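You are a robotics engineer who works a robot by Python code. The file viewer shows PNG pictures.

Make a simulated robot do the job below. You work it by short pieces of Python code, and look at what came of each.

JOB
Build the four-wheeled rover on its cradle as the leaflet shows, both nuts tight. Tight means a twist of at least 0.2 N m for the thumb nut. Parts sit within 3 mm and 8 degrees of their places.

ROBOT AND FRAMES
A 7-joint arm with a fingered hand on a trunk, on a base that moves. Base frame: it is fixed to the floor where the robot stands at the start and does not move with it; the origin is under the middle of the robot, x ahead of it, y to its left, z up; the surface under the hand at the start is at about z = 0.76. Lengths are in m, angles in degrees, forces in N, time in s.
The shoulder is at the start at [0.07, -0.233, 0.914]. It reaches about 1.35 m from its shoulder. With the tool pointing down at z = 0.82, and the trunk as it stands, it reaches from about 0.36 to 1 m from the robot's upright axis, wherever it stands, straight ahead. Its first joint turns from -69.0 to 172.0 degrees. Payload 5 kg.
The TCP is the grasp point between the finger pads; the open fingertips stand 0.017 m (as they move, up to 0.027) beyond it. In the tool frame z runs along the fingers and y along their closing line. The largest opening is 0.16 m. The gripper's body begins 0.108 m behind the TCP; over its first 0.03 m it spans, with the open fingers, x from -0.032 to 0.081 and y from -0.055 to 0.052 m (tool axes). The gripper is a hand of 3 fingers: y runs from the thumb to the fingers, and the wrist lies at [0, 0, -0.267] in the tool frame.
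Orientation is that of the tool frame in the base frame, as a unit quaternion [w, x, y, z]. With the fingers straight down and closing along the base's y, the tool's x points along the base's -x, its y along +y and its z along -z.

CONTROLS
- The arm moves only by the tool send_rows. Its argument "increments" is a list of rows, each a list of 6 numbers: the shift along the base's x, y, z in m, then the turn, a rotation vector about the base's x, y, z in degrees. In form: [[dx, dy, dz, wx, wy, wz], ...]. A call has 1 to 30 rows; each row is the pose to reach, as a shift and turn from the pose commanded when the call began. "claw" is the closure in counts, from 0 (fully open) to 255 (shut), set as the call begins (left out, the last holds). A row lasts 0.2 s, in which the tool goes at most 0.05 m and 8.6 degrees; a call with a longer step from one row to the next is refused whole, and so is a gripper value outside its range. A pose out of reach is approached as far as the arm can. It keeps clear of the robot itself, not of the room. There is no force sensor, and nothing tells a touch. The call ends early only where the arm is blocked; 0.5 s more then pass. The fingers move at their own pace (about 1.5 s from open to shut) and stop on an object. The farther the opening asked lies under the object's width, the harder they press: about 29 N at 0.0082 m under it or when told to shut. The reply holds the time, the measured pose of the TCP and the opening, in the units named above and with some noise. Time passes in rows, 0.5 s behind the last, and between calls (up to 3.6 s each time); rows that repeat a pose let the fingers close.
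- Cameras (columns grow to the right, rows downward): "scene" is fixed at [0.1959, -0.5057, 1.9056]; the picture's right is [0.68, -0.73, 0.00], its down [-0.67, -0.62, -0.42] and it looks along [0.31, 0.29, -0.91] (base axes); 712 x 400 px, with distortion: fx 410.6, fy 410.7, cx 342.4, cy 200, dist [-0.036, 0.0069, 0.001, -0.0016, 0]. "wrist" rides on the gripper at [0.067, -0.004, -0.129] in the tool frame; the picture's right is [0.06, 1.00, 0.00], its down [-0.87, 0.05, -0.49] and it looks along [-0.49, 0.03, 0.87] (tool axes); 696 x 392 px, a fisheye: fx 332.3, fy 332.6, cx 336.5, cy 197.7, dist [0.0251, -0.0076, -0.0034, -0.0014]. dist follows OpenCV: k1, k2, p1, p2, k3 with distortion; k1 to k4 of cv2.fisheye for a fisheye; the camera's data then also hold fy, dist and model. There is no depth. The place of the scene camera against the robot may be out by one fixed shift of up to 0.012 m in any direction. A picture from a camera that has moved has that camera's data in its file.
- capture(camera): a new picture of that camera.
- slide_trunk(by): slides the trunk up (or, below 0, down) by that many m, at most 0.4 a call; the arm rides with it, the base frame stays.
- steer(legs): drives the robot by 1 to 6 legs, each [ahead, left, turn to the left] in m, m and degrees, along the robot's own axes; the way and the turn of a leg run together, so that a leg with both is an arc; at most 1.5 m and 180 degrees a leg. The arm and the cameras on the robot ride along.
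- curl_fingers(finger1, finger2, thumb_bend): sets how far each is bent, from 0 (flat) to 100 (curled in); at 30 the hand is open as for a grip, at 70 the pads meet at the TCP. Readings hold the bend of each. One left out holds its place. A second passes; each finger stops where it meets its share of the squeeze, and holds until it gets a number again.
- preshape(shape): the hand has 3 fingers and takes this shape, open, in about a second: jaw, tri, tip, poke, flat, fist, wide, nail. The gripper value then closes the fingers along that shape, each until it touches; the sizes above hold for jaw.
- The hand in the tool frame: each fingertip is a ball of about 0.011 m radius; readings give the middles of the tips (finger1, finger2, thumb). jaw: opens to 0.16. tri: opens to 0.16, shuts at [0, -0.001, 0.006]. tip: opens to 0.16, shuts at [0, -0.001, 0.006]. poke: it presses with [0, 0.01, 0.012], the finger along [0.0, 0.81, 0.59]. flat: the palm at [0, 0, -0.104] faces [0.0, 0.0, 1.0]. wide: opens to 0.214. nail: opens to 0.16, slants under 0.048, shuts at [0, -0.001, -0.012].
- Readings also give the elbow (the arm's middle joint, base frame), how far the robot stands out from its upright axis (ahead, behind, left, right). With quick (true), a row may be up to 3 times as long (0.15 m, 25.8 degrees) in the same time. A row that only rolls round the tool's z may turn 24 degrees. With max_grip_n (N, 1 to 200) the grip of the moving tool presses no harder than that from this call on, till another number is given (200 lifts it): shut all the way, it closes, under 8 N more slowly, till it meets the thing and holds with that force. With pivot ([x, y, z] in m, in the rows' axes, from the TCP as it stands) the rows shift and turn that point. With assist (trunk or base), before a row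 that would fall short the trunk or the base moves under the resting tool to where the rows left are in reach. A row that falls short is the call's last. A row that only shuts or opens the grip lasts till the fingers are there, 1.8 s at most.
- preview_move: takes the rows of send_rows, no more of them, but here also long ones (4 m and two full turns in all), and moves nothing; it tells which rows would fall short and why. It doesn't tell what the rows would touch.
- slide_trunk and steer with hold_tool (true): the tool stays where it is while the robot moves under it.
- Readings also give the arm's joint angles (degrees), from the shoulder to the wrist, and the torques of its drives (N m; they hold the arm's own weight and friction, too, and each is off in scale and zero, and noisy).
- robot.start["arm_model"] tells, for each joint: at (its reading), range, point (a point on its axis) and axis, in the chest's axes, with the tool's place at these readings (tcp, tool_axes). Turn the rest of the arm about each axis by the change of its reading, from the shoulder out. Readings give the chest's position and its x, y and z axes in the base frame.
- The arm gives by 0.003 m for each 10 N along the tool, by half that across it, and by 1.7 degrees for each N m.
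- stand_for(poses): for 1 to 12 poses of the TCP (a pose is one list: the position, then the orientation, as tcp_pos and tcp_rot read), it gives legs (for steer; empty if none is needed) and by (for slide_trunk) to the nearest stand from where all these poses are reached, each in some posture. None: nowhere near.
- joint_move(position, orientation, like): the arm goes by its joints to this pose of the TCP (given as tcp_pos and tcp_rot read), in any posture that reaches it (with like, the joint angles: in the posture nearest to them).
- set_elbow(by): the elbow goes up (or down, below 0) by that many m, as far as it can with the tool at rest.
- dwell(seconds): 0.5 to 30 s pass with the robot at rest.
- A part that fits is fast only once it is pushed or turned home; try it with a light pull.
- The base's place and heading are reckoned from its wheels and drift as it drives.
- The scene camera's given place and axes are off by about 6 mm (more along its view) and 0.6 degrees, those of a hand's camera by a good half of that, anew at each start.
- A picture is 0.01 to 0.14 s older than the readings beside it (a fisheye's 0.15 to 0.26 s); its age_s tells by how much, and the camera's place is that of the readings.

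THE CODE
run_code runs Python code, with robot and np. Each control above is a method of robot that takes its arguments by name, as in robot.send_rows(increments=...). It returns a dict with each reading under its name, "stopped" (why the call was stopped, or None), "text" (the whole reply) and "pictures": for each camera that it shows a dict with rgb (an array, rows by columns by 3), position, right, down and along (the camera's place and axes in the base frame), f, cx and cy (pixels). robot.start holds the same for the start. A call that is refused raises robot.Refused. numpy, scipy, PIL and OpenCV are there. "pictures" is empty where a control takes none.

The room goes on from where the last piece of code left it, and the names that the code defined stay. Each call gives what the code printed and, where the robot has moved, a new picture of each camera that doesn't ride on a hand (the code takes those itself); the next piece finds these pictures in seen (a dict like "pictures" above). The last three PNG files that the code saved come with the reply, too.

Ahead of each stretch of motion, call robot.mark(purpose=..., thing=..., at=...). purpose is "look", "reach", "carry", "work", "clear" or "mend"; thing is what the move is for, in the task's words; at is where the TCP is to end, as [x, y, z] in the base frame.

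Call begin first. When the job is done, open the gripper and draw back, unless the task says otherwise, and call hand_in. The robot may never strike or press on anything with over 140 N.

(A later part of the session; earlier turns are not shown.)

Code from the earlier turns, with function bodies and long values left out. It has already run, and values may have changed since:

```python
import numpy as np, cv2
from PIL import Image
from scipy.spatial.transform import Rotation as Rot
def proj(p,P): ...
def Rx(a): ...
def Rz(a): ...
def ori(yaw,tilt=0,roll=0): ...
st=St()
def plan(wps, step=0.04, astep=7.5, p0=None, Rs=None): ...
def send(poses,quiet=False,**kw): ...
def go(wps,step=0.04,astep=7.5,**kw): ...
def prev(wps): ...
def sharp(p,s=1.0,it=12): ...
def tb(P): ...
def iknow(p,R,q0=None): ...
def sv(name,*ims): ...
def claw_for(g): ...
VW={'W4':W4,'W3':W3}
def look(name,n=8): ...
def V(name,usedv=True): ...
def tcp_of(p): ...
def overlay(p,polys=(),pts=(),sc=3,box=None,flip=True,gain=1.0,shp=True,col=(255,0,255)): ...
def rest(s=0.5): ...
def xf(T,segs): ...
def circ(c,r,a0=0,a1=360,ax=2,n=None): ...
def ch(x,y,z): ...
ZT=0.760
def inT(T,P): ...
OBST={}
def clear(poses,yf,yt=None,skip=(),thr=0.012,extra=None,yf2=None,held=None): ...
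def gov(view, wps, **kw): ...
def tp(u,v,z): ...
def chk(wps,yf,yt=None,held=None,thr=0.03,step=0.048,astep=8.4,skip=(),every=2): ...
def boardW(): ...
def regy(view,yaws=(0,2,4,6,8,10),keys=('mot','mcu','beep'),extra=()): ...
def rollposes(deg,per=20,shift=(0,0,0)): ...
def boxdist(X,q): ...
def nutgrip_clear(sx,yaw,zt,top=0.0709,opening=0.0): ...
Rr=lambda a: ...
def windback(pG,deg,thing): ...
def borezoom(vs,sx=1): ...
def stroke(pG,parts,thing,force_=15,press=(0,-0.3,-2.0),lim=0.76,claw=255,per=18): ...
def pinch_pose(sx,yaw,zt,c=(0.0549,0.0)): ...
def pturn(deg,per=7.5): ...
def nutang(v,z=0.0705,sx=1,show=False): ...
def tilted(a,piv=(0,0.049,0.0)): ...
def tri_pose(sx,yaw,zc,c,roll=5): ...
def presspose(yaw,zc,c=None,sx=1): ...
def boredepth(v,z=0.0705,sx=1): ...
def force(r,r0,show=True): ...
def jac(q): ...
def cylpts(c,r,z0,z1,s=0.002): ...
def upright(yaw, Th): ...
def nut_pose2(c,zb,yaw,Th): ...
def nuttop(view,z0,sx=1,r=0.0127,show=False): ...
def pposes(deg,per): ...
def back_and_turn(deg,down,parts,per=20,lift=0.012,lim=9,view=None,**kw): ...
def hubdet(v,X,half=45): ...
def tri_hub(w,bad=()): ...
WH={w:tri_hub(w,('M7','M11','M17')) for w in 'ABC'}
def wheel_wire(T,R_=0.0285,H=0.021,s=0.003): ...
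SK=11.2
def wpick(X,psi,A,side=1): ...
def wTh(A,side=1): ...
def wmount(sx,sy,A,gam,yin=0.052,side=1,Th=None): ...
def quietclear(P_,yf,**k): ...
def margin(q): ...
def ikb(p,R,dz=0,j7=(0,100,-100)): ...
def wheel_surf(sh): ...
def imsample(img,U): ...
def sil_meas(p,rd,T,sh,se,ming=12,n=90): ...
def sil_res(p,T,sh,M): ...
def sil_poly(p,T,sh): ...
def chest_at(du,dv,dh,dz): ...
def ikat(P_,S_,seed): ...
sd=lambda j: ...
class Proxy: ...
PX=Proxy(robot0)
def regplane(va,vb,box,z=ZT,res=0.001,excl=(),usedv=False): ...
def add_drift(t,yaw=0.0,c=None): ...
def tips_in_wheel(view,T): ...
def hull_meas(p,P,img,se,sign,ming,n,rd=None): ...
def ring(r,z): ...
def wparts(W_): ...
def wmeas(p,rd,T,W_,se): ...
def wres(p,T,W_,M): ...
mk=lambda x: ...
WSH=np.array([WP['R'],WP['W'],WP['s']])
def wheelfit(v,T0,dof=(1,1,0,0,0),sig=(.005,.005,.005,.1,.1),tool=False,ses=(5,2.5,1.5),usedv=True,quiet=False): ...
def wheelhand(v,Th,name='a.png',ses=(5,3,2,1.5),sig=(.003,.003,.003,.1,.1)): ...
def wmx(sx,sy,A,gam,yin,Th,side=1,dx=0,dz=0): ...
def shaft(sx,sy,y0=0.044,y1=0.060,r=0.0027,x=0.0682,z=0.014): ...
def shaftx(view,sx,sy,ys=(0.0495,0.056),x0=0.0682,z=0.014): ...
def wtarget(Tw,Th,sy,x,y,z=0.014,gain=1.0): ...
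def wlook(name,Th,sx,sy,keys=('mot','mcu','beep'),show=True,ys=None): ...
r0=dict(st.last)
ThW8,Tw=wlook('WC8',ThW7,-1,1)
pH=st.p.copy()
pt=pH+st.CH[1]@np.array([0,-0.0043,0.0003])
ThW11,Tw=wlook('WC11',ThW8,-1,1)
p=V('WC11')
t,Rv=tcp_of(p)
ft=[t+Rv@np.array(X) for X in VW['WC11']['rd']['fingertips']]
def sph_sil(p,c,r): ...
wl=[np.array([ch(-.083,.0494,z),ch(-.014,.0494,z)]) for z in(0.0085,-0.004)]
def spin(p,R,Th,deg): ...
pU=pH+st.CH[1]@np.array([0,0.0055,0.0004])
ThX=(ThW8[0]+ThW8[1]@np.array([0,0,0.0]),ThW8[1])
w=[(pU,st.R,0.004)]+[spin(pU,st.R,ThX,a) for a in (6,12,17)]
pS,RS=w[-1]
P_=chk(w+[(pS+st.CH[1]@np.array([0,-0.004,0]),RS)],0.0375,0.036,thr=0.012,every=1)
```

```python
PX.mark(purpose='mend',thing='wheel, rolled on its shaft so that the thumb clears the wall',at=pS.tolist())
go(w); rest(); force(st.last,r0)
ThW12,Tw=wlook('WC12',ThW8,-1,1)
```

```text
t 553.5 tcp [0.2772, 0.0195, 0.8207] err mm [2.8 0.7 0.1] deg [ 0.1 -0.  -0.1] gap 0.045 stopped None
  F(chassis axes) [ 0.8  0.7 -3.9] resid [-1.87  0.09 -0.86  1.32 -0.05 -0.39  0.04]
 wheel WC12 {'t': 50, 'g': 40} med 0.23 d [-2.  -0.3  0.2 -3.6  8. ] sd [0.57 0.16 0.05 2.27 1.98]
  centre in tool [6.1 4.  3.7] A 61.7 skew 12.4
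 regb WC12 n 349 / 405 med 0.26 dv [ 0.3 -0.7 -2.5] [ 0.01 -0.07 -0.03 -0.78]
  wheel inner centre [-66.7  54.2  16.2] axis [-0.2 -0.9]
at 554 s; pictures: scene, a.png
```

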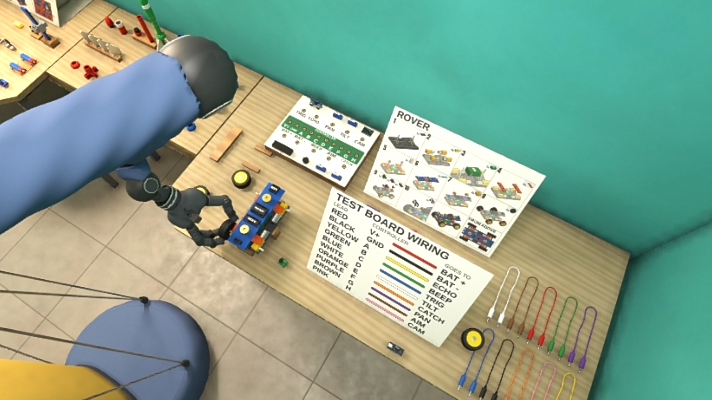

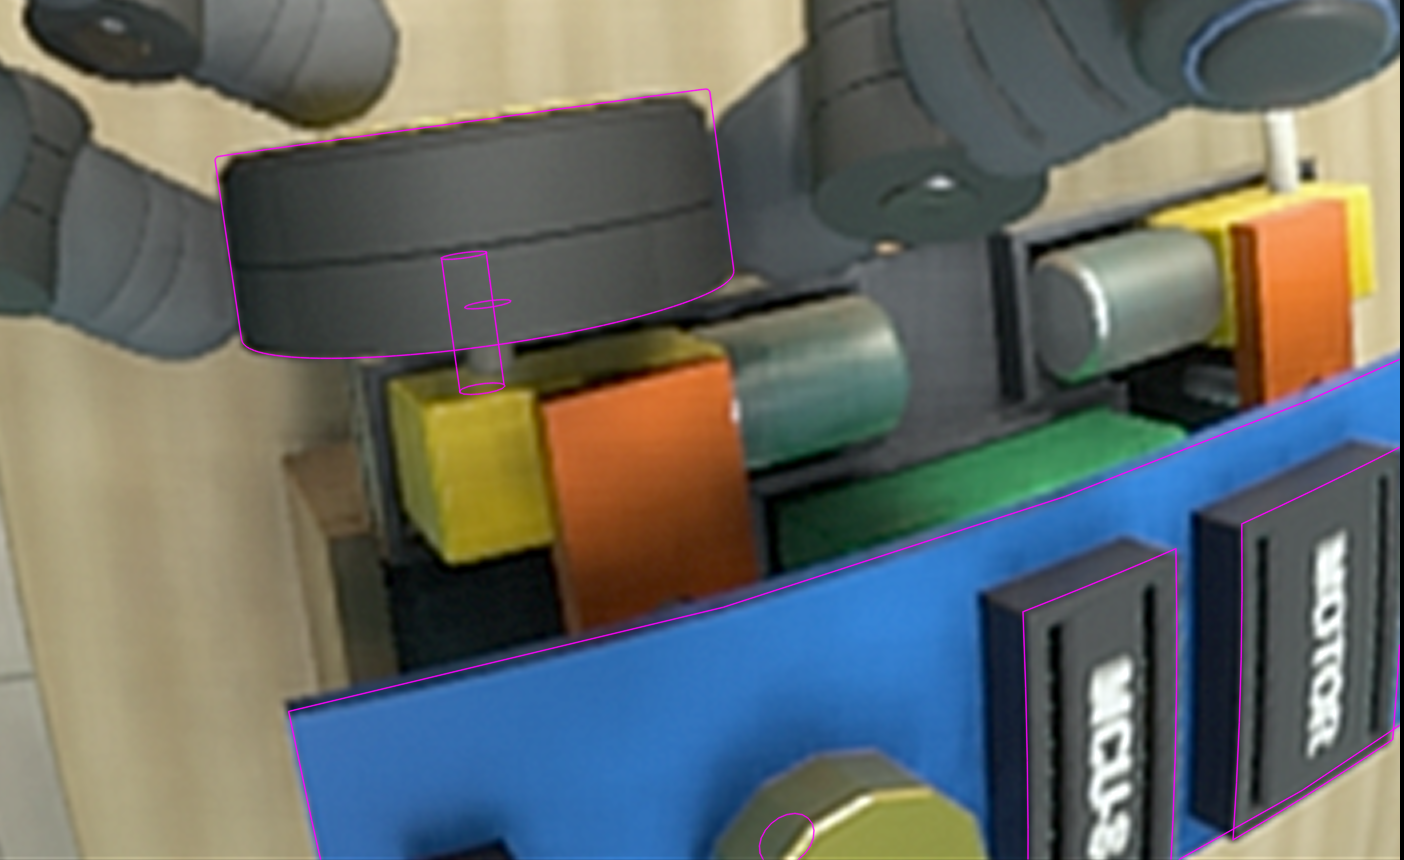

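```python
r0=dict(st.last); pt=st.p+st.CH[1]@np.array([0,-0.006,0.0003])
PX.mark(purpose='work',thing='wheel, pressed home on the left front shaft',at=pt.tolist())
go([(pt,None,0.0018)]); rest(); force(st.last,r0)
ThW13,Tw=wlook('WC13',ThW12,-1,1)
print([np.round(ThW13[1].T@(np.array(X)-ThW13[0])*1000,1) for X in VW['WC13']['rd']['fingertips']])
```

```text
t 554.9 tcp [0.2762, 0.0168, 0.8219] err mm [0.5 3.9 1. ] deg [0.4 0.  0. ] gap 0.0451 stopped None
  F(chassis axes) [ -0.5 -10.5   3.5] resid [ 0.02  0.7  -0.08  0.4   0.03 -0.09 -0.21]
 wheel WC13 {'t': 48, 'g': 40} med 0.14 d [ 1.7  0.8 -0.2  2.  -5.4] sd [0.54 0.13 0.05 2.06 1.91]
  centre in tool [5.6 4.7 5.3] A 61.4 skew 12.3
 regb WC13 n 361 / 418 med 0.25 dv [ 1.  -0.2 -2.3] [-0.01 -0.06 -0.02 -0.73]
  wheel inner centre [-66.9  51.2  14.7] axis [-0.  -0.2]
[array([-2.8, 35.6,  8.4]), array([10.4, 17.3, 32.6]), array([  0.4, -38.6,   8.4])]
at 555 s; pictures: scene, a.png
```

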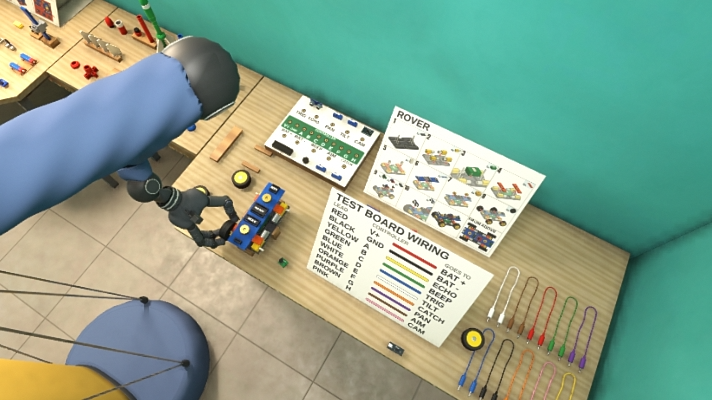

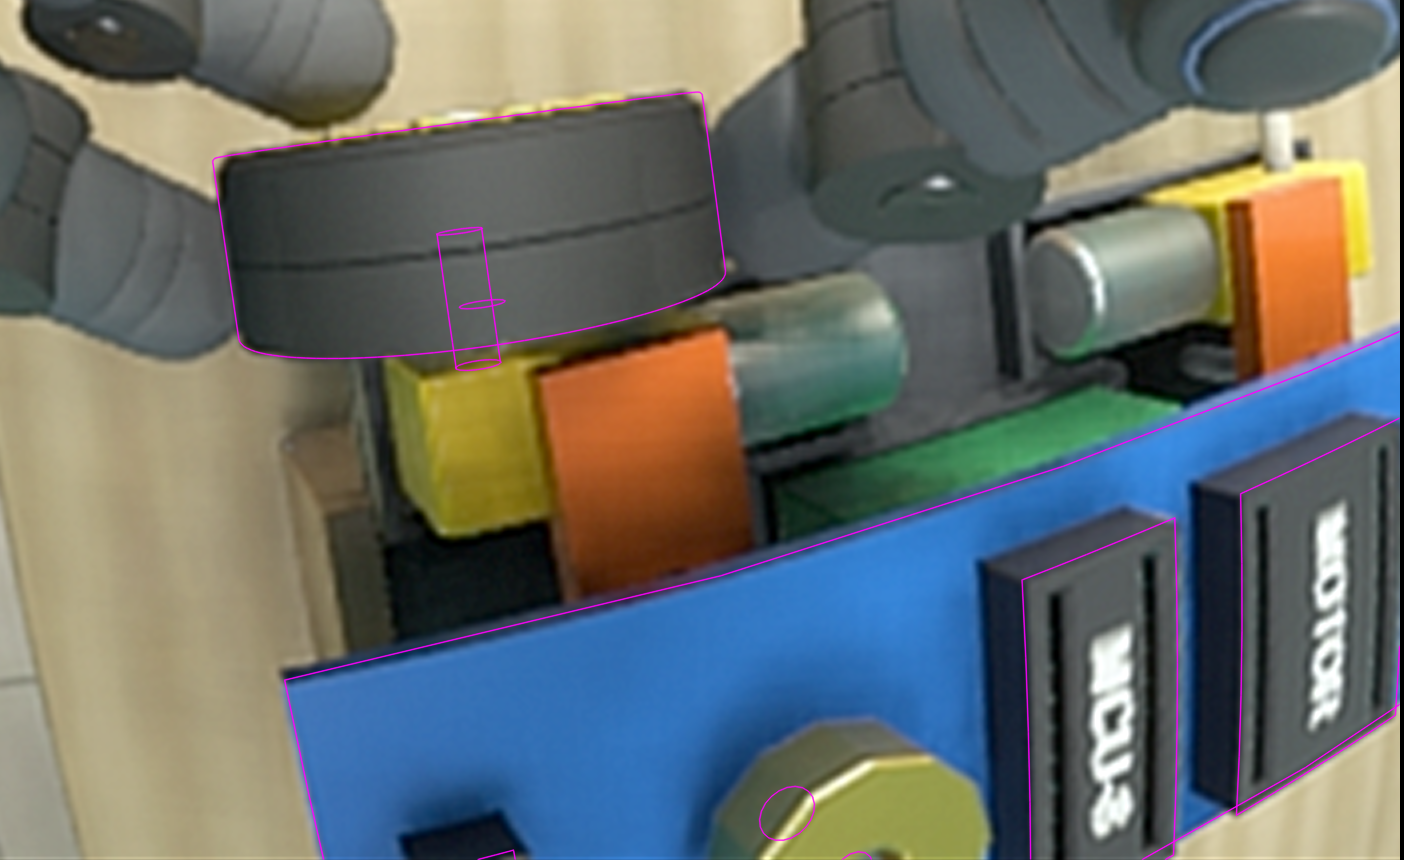

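```python
pH=st.p.copy()
go([(pH+st.CH[1]@np.array([0,-0.002,0.0]),None)]); rest(); force(st.last,r0)
ThW14,Tw=wlook('WC14',ThW13,-1,1,show=False)
pp=pH+st.CH[1]@np.array([0,0.0065,0.0])
PX.mark(purpose='work',thing='wheel, light pull to check the fit',at=pp.tolist())
go([(pp,None,0.003)]); rest(); force(st.last,r0)
ThW15,Tw=wlook('WC15',ThW13,-1,1)
```

```text
t 555.8 tcp [0.2763, 0.0166, 0.8218] err mm [0.2 5.6 0.9] deg [ 0.6  0.1 -0.2] gap 0.045 stopped None
  F(chassis axes) [ -1.1 -14.1   1.7] resid [-0.22  0.51 -0.05  0.35  0.01 -0.08 -0.22]
 wheel WC14 {'t': 50, 'g': 40} med 0.16 d [-0.1 -0.1  0.2 -3.2 -0.8] sd [0.55 0.15 0.05 2.09 1.92]
  centre in tool [5.4 4.6 5.2] A 61.3 skew 12.5
 regb WC14 n 350 / 419 med 0.27 dv [ 0.7 -0.  -1.8] [-0.02 -0.09 -0.03 -0.89]
  wheel inner centre [-66.8  51.4  14.9] axis [-0.1 -0.1]
t 557.1 tcp [0.2757, 0.0172, 0.822] err mm [ 1.4 -2.1  1.1] deg [ 0.3 -0.2 -0.1] gap 0.0448 stopped None
  F(chassis axes) [-1.9  2.5  1.6] resid [-0.31  0.08  0.16 -0.02 -0.01 -0.01 -0.04]
 wheel WC15 {'t': 51, 'g': 40} med 0.18 d [ 1.  -0.4 -1.1  4.   0.4] sd [0.51 0.13 0.06 2.28 2.02]
  centre in tool [6.  4.1 6.7] A 61.4 skew 12.0
 regb WC15 n 359 / 418 med 0.27 dv [ 0.7 -0.2 -1.7] [-0.01 -0.1  -0.03 -0.97]
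  wheel inner centre [-66.8  50.9  14.3] axis [ 0.2 -0.5]
at 558 s; pictures: scene, a.png
```

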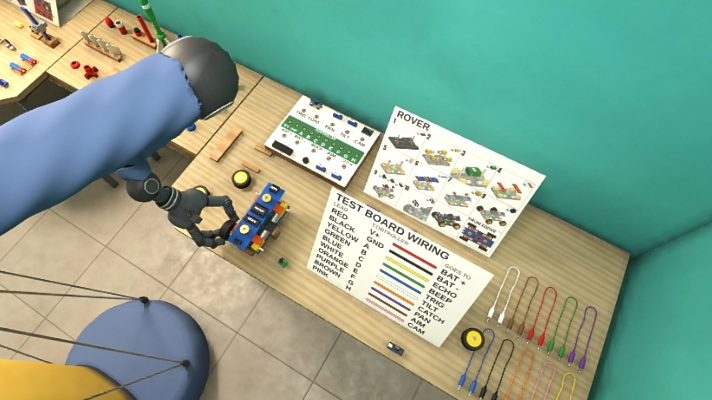

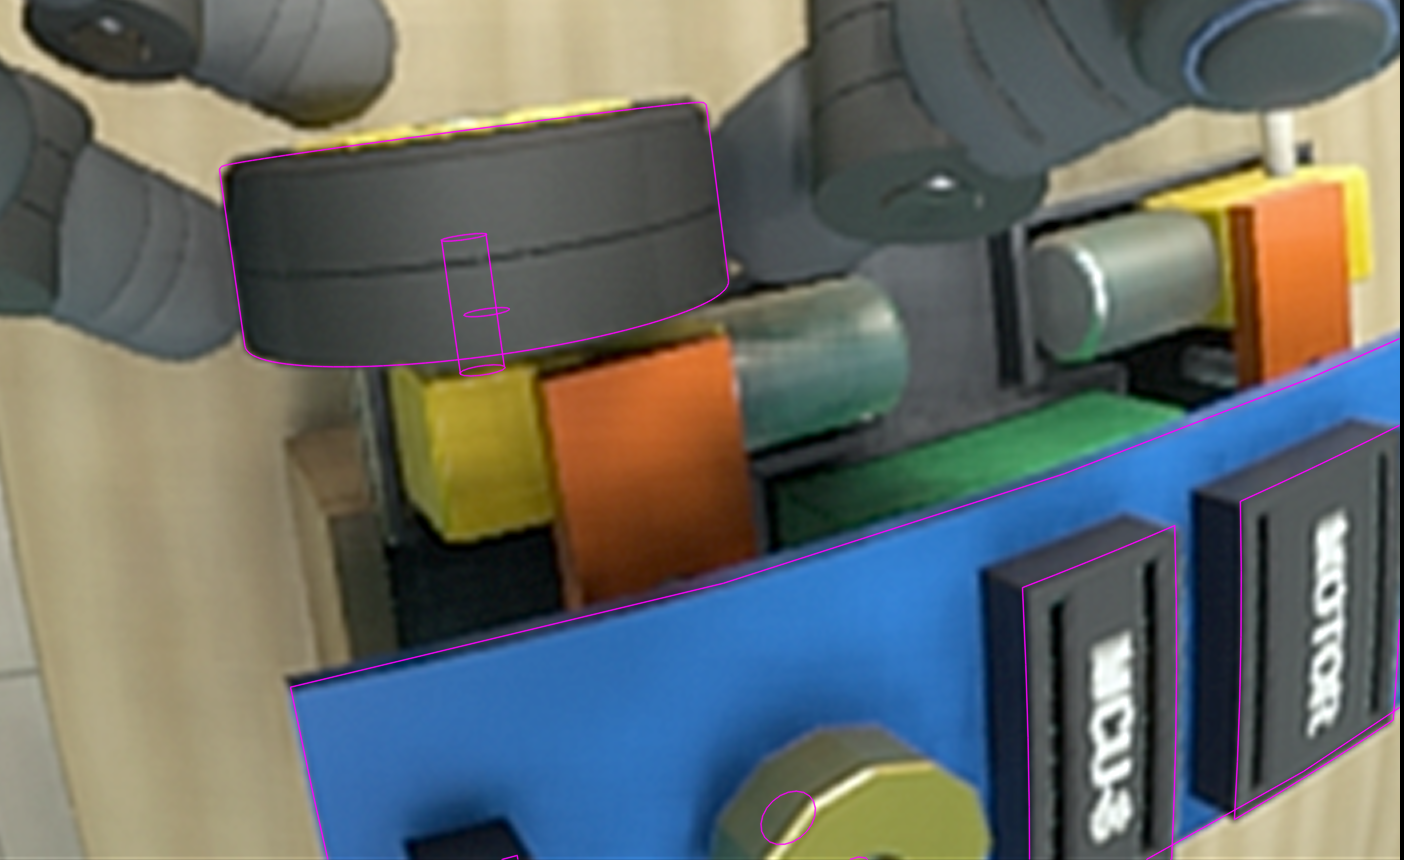

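```python
def wheel_ob(sx,sy):
    T=(ch(sx*.0675,sy*.051,0.014),st.CH[1]@Rx(-90*sy))
    th=np.linspace(0,2*np.pi,48,endpoint=False); P=[]
    for z in np.linspace(0,0.022,7): P+= [[0.0285*np.cos(a),0.0285*np.sin(a),z] for a in th]
    for r_ in np.linspace(0.002,0.025,7): P+=[[r_*np.cos(a),r_*np.sin(a),0.0225] for a in th]
    return inT(T,np.array(P))
OBST['wFL']=wheel_ob(-1,1); print(((OBST['wFL']-st.CH[0])@st.CH[1]).min(0),((OBST['wFL']-st.CH[0])@st.CH[1]).max(0))
print(WH if not isinstance(WH,dict) else {k:np.round(tb(v),4) if np.ndim(v)==1 else v for k,v in WH.items()})
XA=tp(0.4332,0.044,ZT)
for psi,A in ((5,55),(10,55),(15,55),(20,55),(10,52)):
    pk,Rk=wpick(XA,psi,A); print(psi,A,iknow(pk,Rk)); clear((pk,Rk),0.0476,0.0486,skip=('whA',),thr=0.03)
```

```text
[-0.096   0.051  -0.0145] [-0.039   0.0735  0.0425]
{'A': array([0.4332, 0.044 , 0.7835]), 'B': array([0.3226, 0.1197, 0.7835]), 'C': array([0.2806, 0.018 , 0.7835]), 'D': array([ 0.377 , -0.769 ,  0.7835])}
5 55 (array([  51.,   37., -121.,   99.,   49.,  -65.,   -3.]), np.True_, np.float64(0.252))
  clear: {'walls': (15.8, 'thprox', 0), 'cradle': (16.0, 'thprox', 0), 'motFL': (20.5, 'thprox', 0), 'barF': (26.6, 'thprox', 0), 'strip2': (23.7, 'f2tip', 0), 'whB': (17.8, 'cam', 0), 'table': (-0.4, 'thtip', 0)} of 1
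10 55 (array([  43.,   41., -109.,  100.,   46.,  -57.,  -12.]), np.True_, np.float64(0.259))
  clear: {'walls': (10.7, 'thprox', 0), 'cradle': (15.9, 'thprox', 0), 'motFL': (14.8, 'thprox', 0), 'barF': (21.6, 'thprox', 0), 'strip2': (26.2, 'f2tip', 0), 'whB': (28.2, 'cam', 0), 'wFL': (26.3, 'palm', 0), 'table': (-0.4, 'thtip', 0)} of 1
15 55 (array([  41.,   44., -105.,  100.,   41.,  -51.,  -13.]), np.True_, np.float64(0.254))
  clear: {'walls': (6.0, 'thprox', 0), 'cradle': (16.0, 'thprox', 0), 'motFL': (8.5, 'thprox', 0), 'barF': (17.8, 'thprox', 0), 'strip2': (29.0, 'f2tip', 0), 'whB': (27.2, 'f1prox', 0), 'wFL': (19.7, 'palm', 0), 'table': (-0.4, 'thtip', 0)} of 1
20 55 (array([  41.,   46., -104.,  100.,   36.,  -46.,  -13.]), np.True_, np.float64(0.246))
  clear: {'walls': (1.9, 'thprox', 0), 'cradle': (16.2, 'thprox', 0), 'motFL': (1.9, 'thprox', 0), 'barF': (14.5, 'thprox', 0), 'whB': (25.4, 'f1prox', 0), 'wFL': (14.9, 'palm', 0), 'table': (-0.4, 'thtip', 0)} of 1
10 52 (array([  46.,   42., -109.,  101.,   37.,  -59.,   -4.]), np.True_, np.float64(0.253))
  clear: {'walls': (10.6, 'thprox', 0), 'cradle': (17.3, 'thprox', 0), 'motFL': (13.5, 'thprox', 0), 'barF': (20.0, 'thprox', 0), 'strip2': (24.6, 'f2tip', 0), 'table': (-0.3, 'thtip', 0)} of 1
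at 558 s; pictures: none, as the robot has not moved
```

```python
HG=0.0132
pk,Rk=wpick(XA,7,55); fw=Rk[:,2]*[1,1,0]; fw/=np.linalg.norm(fw); ph=pk-0.022*fw+[0,0,0.028]
pR=st.p+st.CH[1]@np.array([0,-0.002,0])
wps=[(pR+st.CH[1]@np.array([0,0.018,0.006]),st.R),(tp(0.29,0.035,0.865),ori(70,-5)@Rz(SK)),(tp(0.35,0.05,0.85),ori(35,30)@Rz(SK)),(ph,Rk)]
P_=chk(wps,0.0446,0.0456)
print(len(P_))
```

```text
clear: {'walls': (23.5, 'thprox', 16), 'cradle': (20.7, 'thprox', 16), 'motFL': (24.0, 'thprox', 16), 'motNL': (26.0, 'thtip', 0), 'barF': (29.6, 'thprox', 16), 'barN': (26.5, 'thtip', 0), 'whA': (16.3, 'f1tip', 16), 'wFL': (4.8, 'f1tip', 0), 'table': (28.5, 'thtip', 16)} of 17
  arm (0.261, True, 21, -44) ok True J7 [30, 27, 26, 28, 27, 21, 9, -12, -32, -35]
every row is in reach
fingertips at the last pose, as now bent (base frame): [[0.395, 0.16, 0.8], [0.411, 0.143, 0.823], [0.402, 0.087, 0.802]]
17
at 558 s; pictures: scene
```

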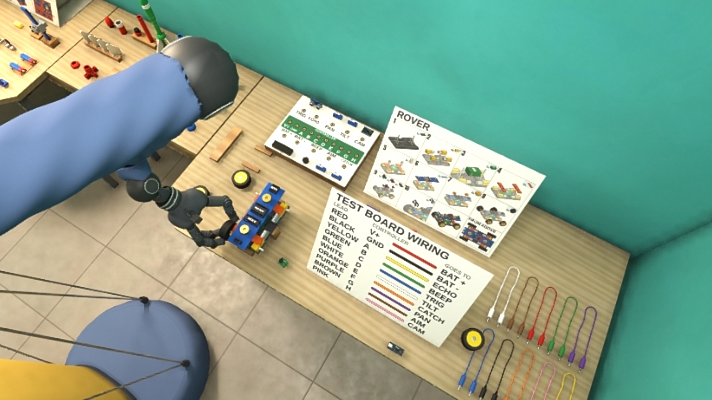

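```python
PX.mark(purpose='clear',thing='wheel on the left front shaft',at=wps[0][0].tolist())
send([(pR,st.R.copy())]*2,claw=claw_for(0.070),quiet=True)
PX.mark(purpose='reach',thing='second wheel',at=ph.tolist())
go(wps); rest(); look('A1'); print(st.last['joint angles'],st.last['fingertips'])
TA=(XA.copy(),np.eye(3)); TA=wheelfit('A1',TA,dof=(1,1,1,0,0),sig=(.005,.005,.002,.1,.1),ses=(8,5,2.5,1.5)); print(tb(TA[0]))
p=V('A1'); sv('a.png',overlay(p,[sil_poly(p,TA,WSH)]+boardW(),sc=2,gain=1.4))
```

```text
t 563.0 tcp [0.3962, 0.1221, 0.811] err mm [ 1.9 -0.3  0.9] deg [0.1 0.4 0.3] gap 0.0698 stopped None
[56.7, 37.6, -128.3, 104.4, 54.1, -67.4, -4.7] [[0.0154, 0.0455, 0.0058], [-0.0153, 0.0446, 0.0069], [0.0006, -0.0479, 0.0051]]
 wheel A1 {'t': 79, 'h': 70, 'g': 31} med 0.1 d [-1.6  0.8 -1. ] sd [0.2  0.05 0.08]
[0.43183725 0.0451246  0.75902513]
at 564 s; pictures: scene, a.png
```

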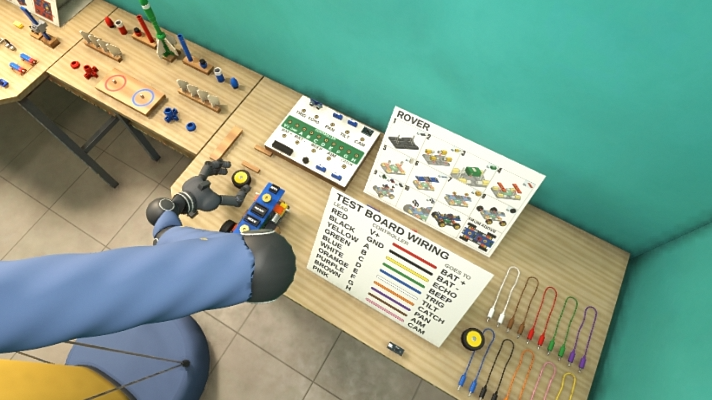

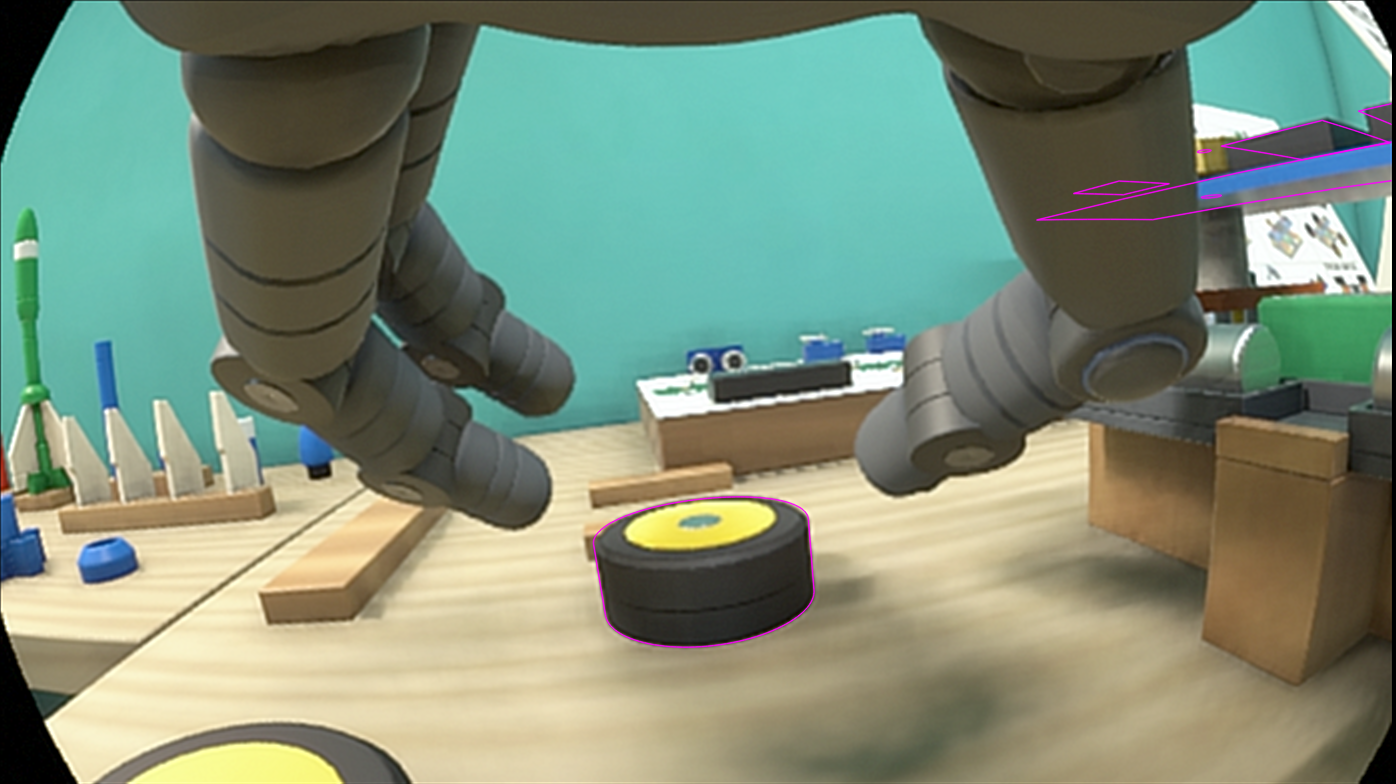

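```python
pk,Rk=wpick(TA[0],7,55); pk=pk+[0,0,0.7*(TA[0][2]-ZT)]
PX.mark(purpose='reach',thing='second wheel',at=pk.tolist())
gov('A1',[(pk+[0,0,0.008]-0.002*fw,Rk,0.015),(pk,Rk,0.004)]); rest(); look('A2')
TA2=wheelfit('A2',TA,dof=(1,1,1,0,0),sig=(.005,.005,.002,.1,.1)); tips_in_wheel('A2',TA2)
p=V('A2'); sv('a.png',overlay(p,[sil_poly(p,TA2,WSH)],sc=4,box=(160,60,500,250),gain=1.4))
```

```text
t 564.8 tcp [0.4157, 0.125, 0.7837] err mm [ 2.9 -0.9  0.4] deg [-0.3 -0.1  0. ] gap 0.0698 stopped None
 wheel A2 {'t': 70, 'h': 70, 'g': 40} med 0.12 d [2.2 0.7 1.1] sd [0.17 0.05 0.05]
  tips (fwd,side,up) mm [array([ 0.4, 43.7, 14.2]), array([18.3, 37.1, 38.2]), array([ -2.3, -50.8,  12.5])]
at 565 s; pictures: scene, a.png
```

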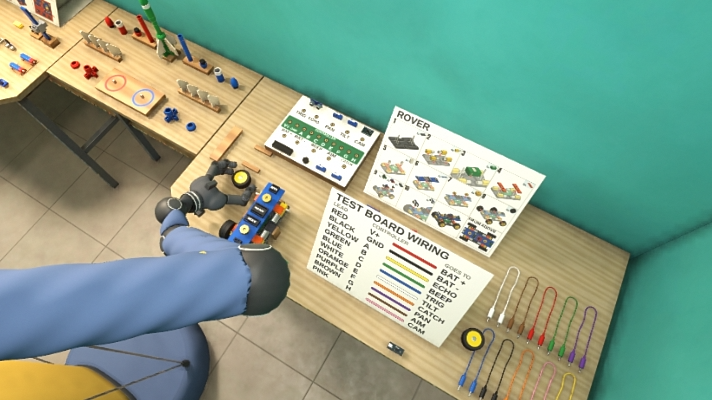

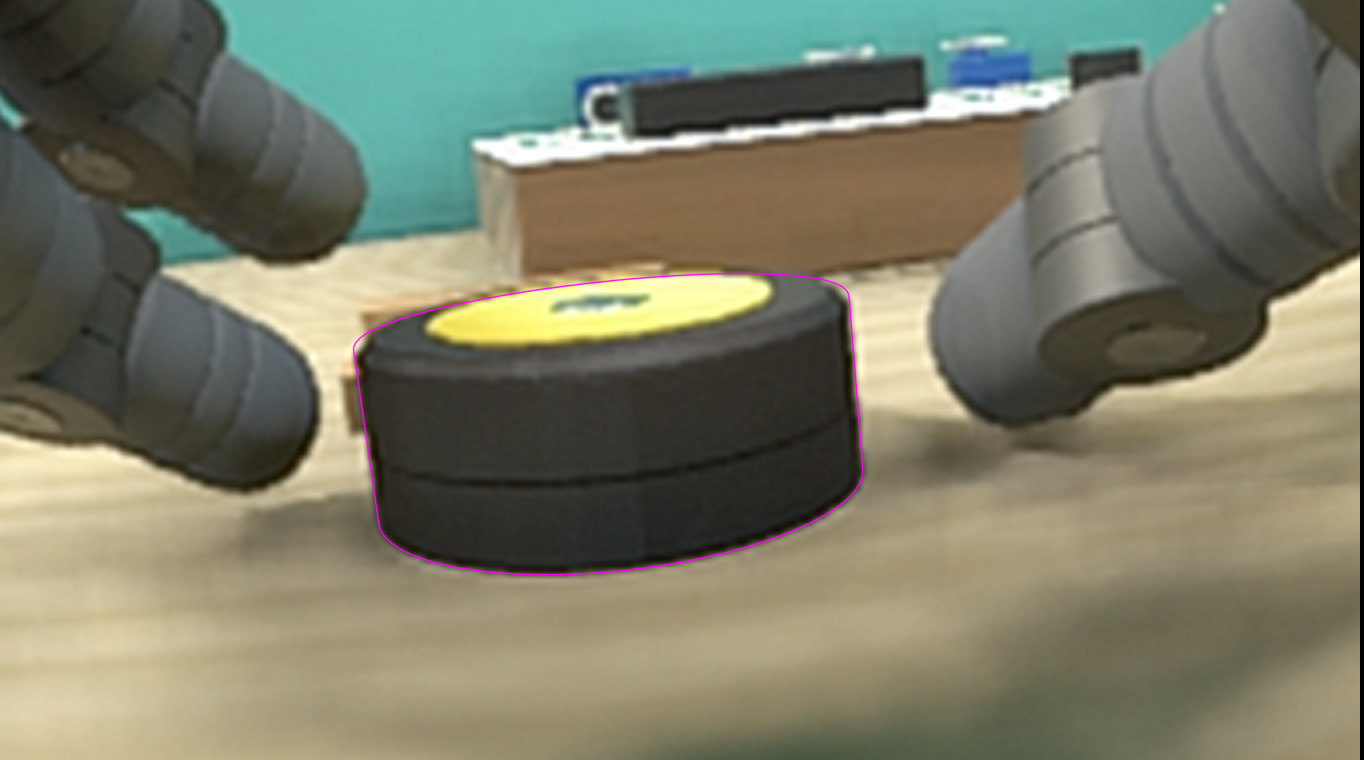

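```python
sd_=np.cross([0,0,1],fw); pc=st.p+0.0022*sd_+0.001*fw
send([(pc,st.R.copy())]*3,claw=claw_for(0.042),max_grip_n=26); print(st.last['fingertips'])
look('A3'); ThA=wheelhand('A3',wTh(55),name='a.png')
print([np.round(ThA[1].T@(np.array(X)-ThA[0])*1000,1) for X in VW['A3']['rd']['fingertips']])
```

```text
t 566.3 tcp [0.416, 0.1278, 0.7822] err mm [ 2.4 -0.5 -1.1] deg [-0.3  0.1 -0.1] gap 0.0464 stopped None
[[0.0148, 0.0408, 0.0064], [-0.0143, 0.0198, 0.0022], [-0.0001, -0.0312, 0.0025]]
 wheel A3 {'t': 46, 'h': 70, 'g': 40} med 0.12 d [-0.9  0.6  0.4 -9.9 10. ] sd [0.25 0.09 0.06 2.11 1.99]
  centre in tool [9.9 1.6 6. ] A 55.6 skew 11.9
[array([ 1.9, 39.4, 13.1]), array([12.3, 12.9, 35.4]), array([ -0.9, -34.2,  15.1])]
at 566 s; pictures: scene, a.png
```

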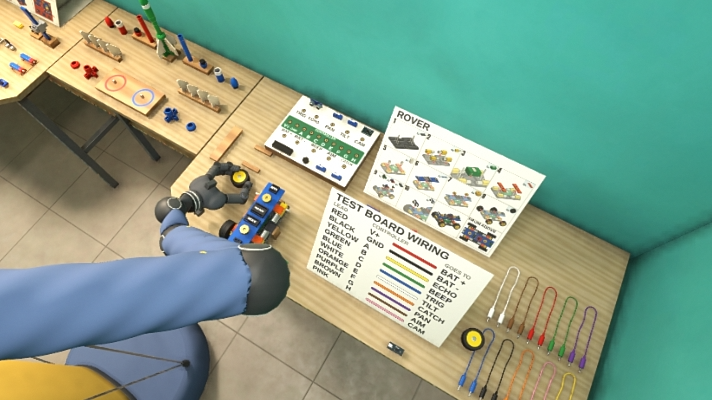

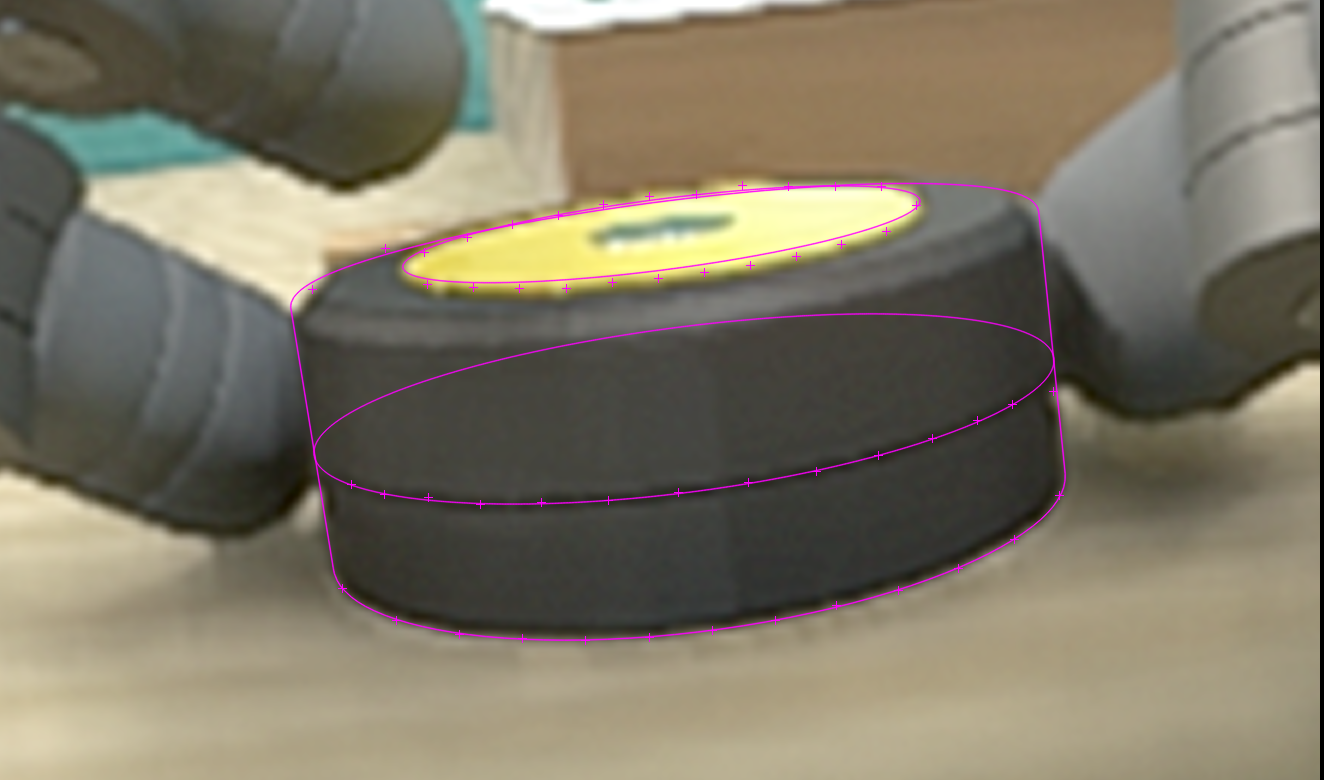

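```python
OBST.pop('whA',None); heldW=inT(ThA,wheel_surf(WSH)[::5])
for gam in (-10,-5,0):
    pm,Rm=wmx(1,1,56,gam,0.066,ThA,dx=0.0008,dz=0.0008); print(gam,iknow(pm,Rm))
    ph_,_=wmx(1,1,56,gam,0.050,ThA,dx=0.0008,dz=0.0008); clear((ph_,Rm),0.039,0.034,yf2=0.026,thr=0.02)
pm,Rm=wmx(1,1,56,-6,0.066,ThA,dx=0.0008,dz=0.0008)
p80=pm+st.CH[1]@np.array([0,0.016,0.004])
wps=[(st.p+[0,0,0.018],st.R,0.012),(tp(0.42,0.04,0.825),ori(35,30)@Rz(SK)),(tp(0.412,0.022,0.825),ori(68,-2)@Rz(SK)),(p80,Rm),(pm,Rm,0.01)]
P_=chk(wps,0.039,0.034,held=heldW); print(len(P_))
```

```text
-10 (array([  82.,    9., -138.,   77.,  -76.,    0.,   -9.]), np.True_, np.float64(0.299))
  clear: {'walls': (6.8, 'f1tip', 0), 'cradle': (14.1, 'f1tip', 0), 'motFL': (7.2, 'f1tip', 0), 'barF': (9.9, 'f1tip', 0)} of 1
-5 (array([  82.,   10., -137.,   80.,  -76.,   -5.,   -4.]), np.True_, np.float64(0.316))
  clear: {'walls': (4.8, 'f1tip', 0), 'cradle': (11.9, 'f1tip', 0), 'motFL': (6.7, 'f1tip', 0), 'barF': (11.0, 'f1tip', 0)} of 1
0 (array([  82.,   11., -137.,   83.,  -75.,  -11.,    1.]), np.True_, np.float64(0.333))
  clear: {'walls': (3.3, 'f1tip', 0), 'cradle': (10.1, 'f1tip', 0), 'motFL': (6.7, 'f1tip', 0), 'barF': (12.4, 'f1tip', 0)} of 1
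  clear: {'walls': (16.0, 'held', 20), 'cradle': (20.5, 'f1tip', 20), 'motFL': (19.7, 'thprox', 3), 'barF': (19.6, 'held', 20), 'strip2': (21.1, 'held', 0), 'pcb': (28.1, 'thprox', 6), 'whB': (24.8, 'cam', 0), 'table': (10.3, 'held', 0)} of 21
  arm (0.201, True, 11, -37) ok True J7 [-20, -17, -2, 8, 11, 14, 12, 8, 3, -4, -5, -5]
every row is in reach
fingertips at the last pose, as now bent (base frame): [[0.369, 0.044, 0.818], [0.388, 0.072, 0.804], [0.44, 0.062, 0.812]]
21
at 566 s; pictures: scene
```

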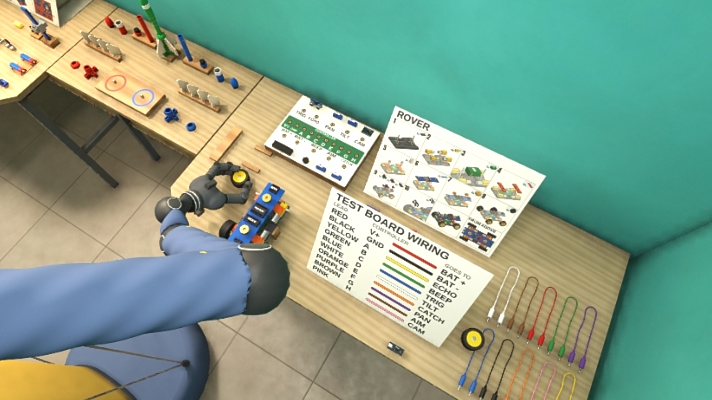

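```python
pm,Rm=wmx(1,1,56,-10,0.066,ThA,dx=0.0008,dz=0.0008)
p80=pm+st.CH[1]@np.array([0,0.016,0.004])
wps=[(st.p+[0,0,0.018],st.R,0.012),(tp(0.42,0.04,0.825),ori(35,30)@Rz(SK)),(tp(0.412,0.022,0.825),ori(68,-2)@Rz(SK)),(p80,Rm),(pm,Rm,0.01)]
P_=plan(wps,0.048,8.4)
rr=prev(wps+[(pm+st.CH[1]@np.array([0,-0.02,0]),Rm)])
print(rr if not isinstance(rr,dict) else rr.keys())
```

```text
every row is in reach
fingertips at the last pose, as now bent (base frame): [[0.373, 0.025, 0.821], [0.392, 0.052, 0.805], [0.444, 0.042, 0.81]]
dict_keys(['stopped', 'text', 'every row is in reach', 'fingertips at the last pose, as now bent (base frame)', 'pictures'])
at 566 s; pictures: scene
```

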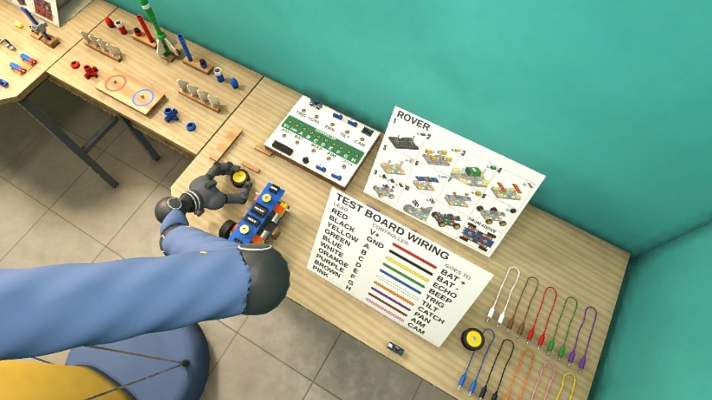

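```python
PX.mark(purpose='carry',thing='second wheel, to the left rear shaft',at=pm.tolist())
send(P_); rest(); print(st.last['joint angles'])
ThA1,Tw=wlook('WA1',ThA,1,1,show=False); xs=shaftx('WA1',1,1,ys=(0.049,0.054)); shaftx('WA1',-1,1,ys=(0.048,0.0495))
p=V('WA1'); sv('a.png',overlay(p,shaft(1,1)+boardW()+[sil_poly(p,Tw,WSH)]+xf(Tw,[circ((0,0,0),0.0027)]),sc=2.4,gain=1.4))
print([np.round(ThA1[1].T@(np.array(X)-ThA1[0])*1000,1) for X in VW['WA1']['rd']['fingertips']])
```

```text
t 571.0 tcp [0.4069, 0.0671, 0.813] err mm [ 1.8  1.8 -1.5] deg [0.  0.  0.1] gap 0.045 stopped None
[80.2, 10.7, -133.9, 77.2, -79.3, -3.5, -9.7]
 wheel WA1 {'t': 36, 'h': 42, 'g': 38} med 0.17 d [ 0.7  1.7 -0.1 -3.2 -2.2] sd [0.45 0.11 0.09 2.46 2.68]
  centre in tool [10.   3.3  6.7] A 55.5 skew 12.1
 regb WA1 n 152 / 171 med 0.11 dv [-0.3 -2.5 -2.9] [ 0.01 -0.04 -0.03 -0.93]
  wheel inner centre [70.9 62.4 11. ] axis [0.5 0. ]
[[49.0, 70.6, 5.7], [50.2, 70.6, 5.5], [51.5, 70.5, 5.2], [52.8, 70.5, 5.2], [54.0, 67.3, 11.2]]
[[48.0, -69.2, 5.2], [48.4, -70.7, 5.0], [48.8, -70.6, 4.9], [49.1, -69.0, 7.7], [49.5, -68.9, 7.6]]
[array([ 0.6, 34.9, 13.1]), array([14.4, 15.4, 35.5]), array([ -0.1, -38.8,  12.9])]
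at 572 s; pictures: scene, a.png
```

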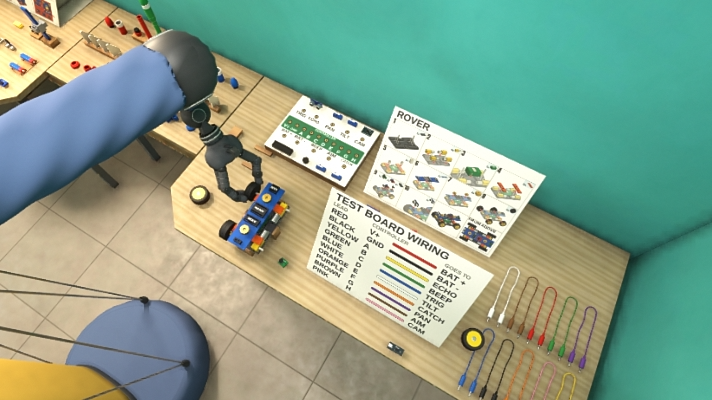

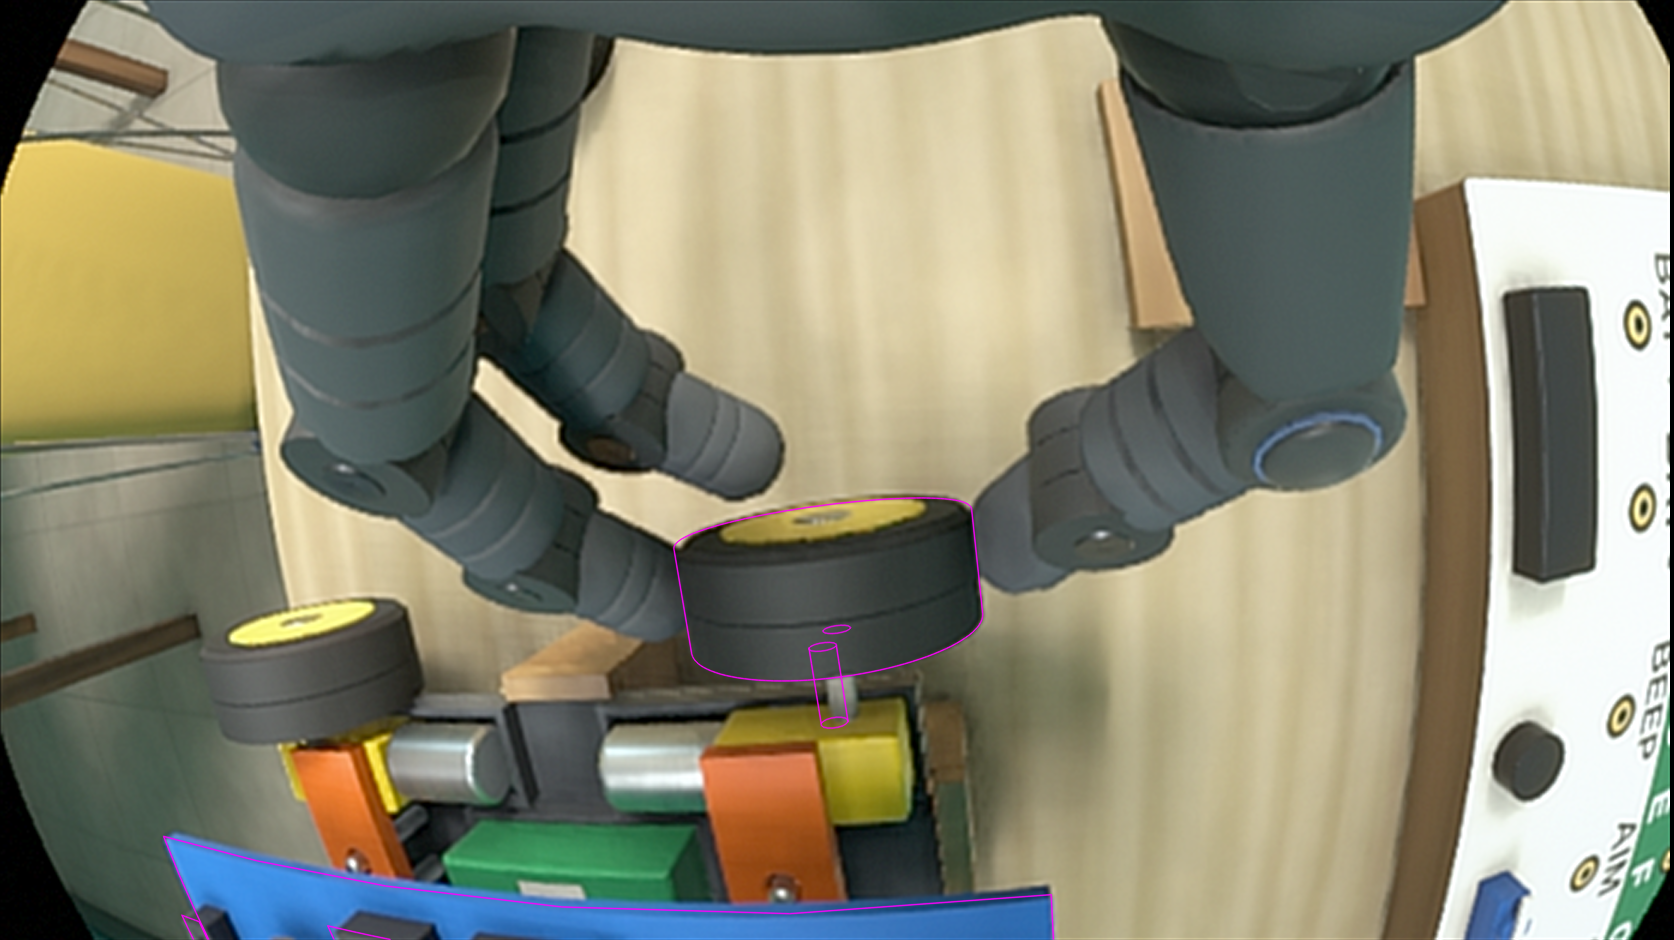

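```python
def ortho_ch(view,z,xr=(-0.09,0.09),yr=(0.01,0.065),ppm=9000,gain=1.4):
    p=V(view); xs=np.arange(xr[0],xr[1],1/ppm); ys=np.arange(yr[1],yr[0],-1/ppm); X,Y=np.meshgrid(xs,ys)
    P=st.CH[0]+np.stack([X.ravel(),Y.ravel(),np.full(X.size,z)],1)@st.CH[1].T; uv=proj(p,P).astype(np.float32).reshape(*X.shape,2)
    src=(255*(sharp(p,0.9,8)['rgb']/255.)**(1/gain)).astype(np.uint8); im=cv2.remap(src,uv[...,0],uv[...,1],cv2.INTER_CUBIC)
    for x in np.arange(np.ceil(xr[0]*100)/100,xr[1],0.01):
        for y in np.arange(np.ceil(yr[0]*100)/100,yr[1],0.01): cv2.drawMarker(im,(int(round((x-xr[0])*ppm)),int(round((yr[1]-y)*ppm))),(255,0,255),cv2.MARKER_CROSS,7,1)
    return im
Image.fromarray(np.concatenate([ortho_ch(v,0.030,yr=(0.015,0.055)) for v in('WC1','WA1','WC13')],0)).save('a.png')
```

```text
at 572 s; pictures: a.png
```

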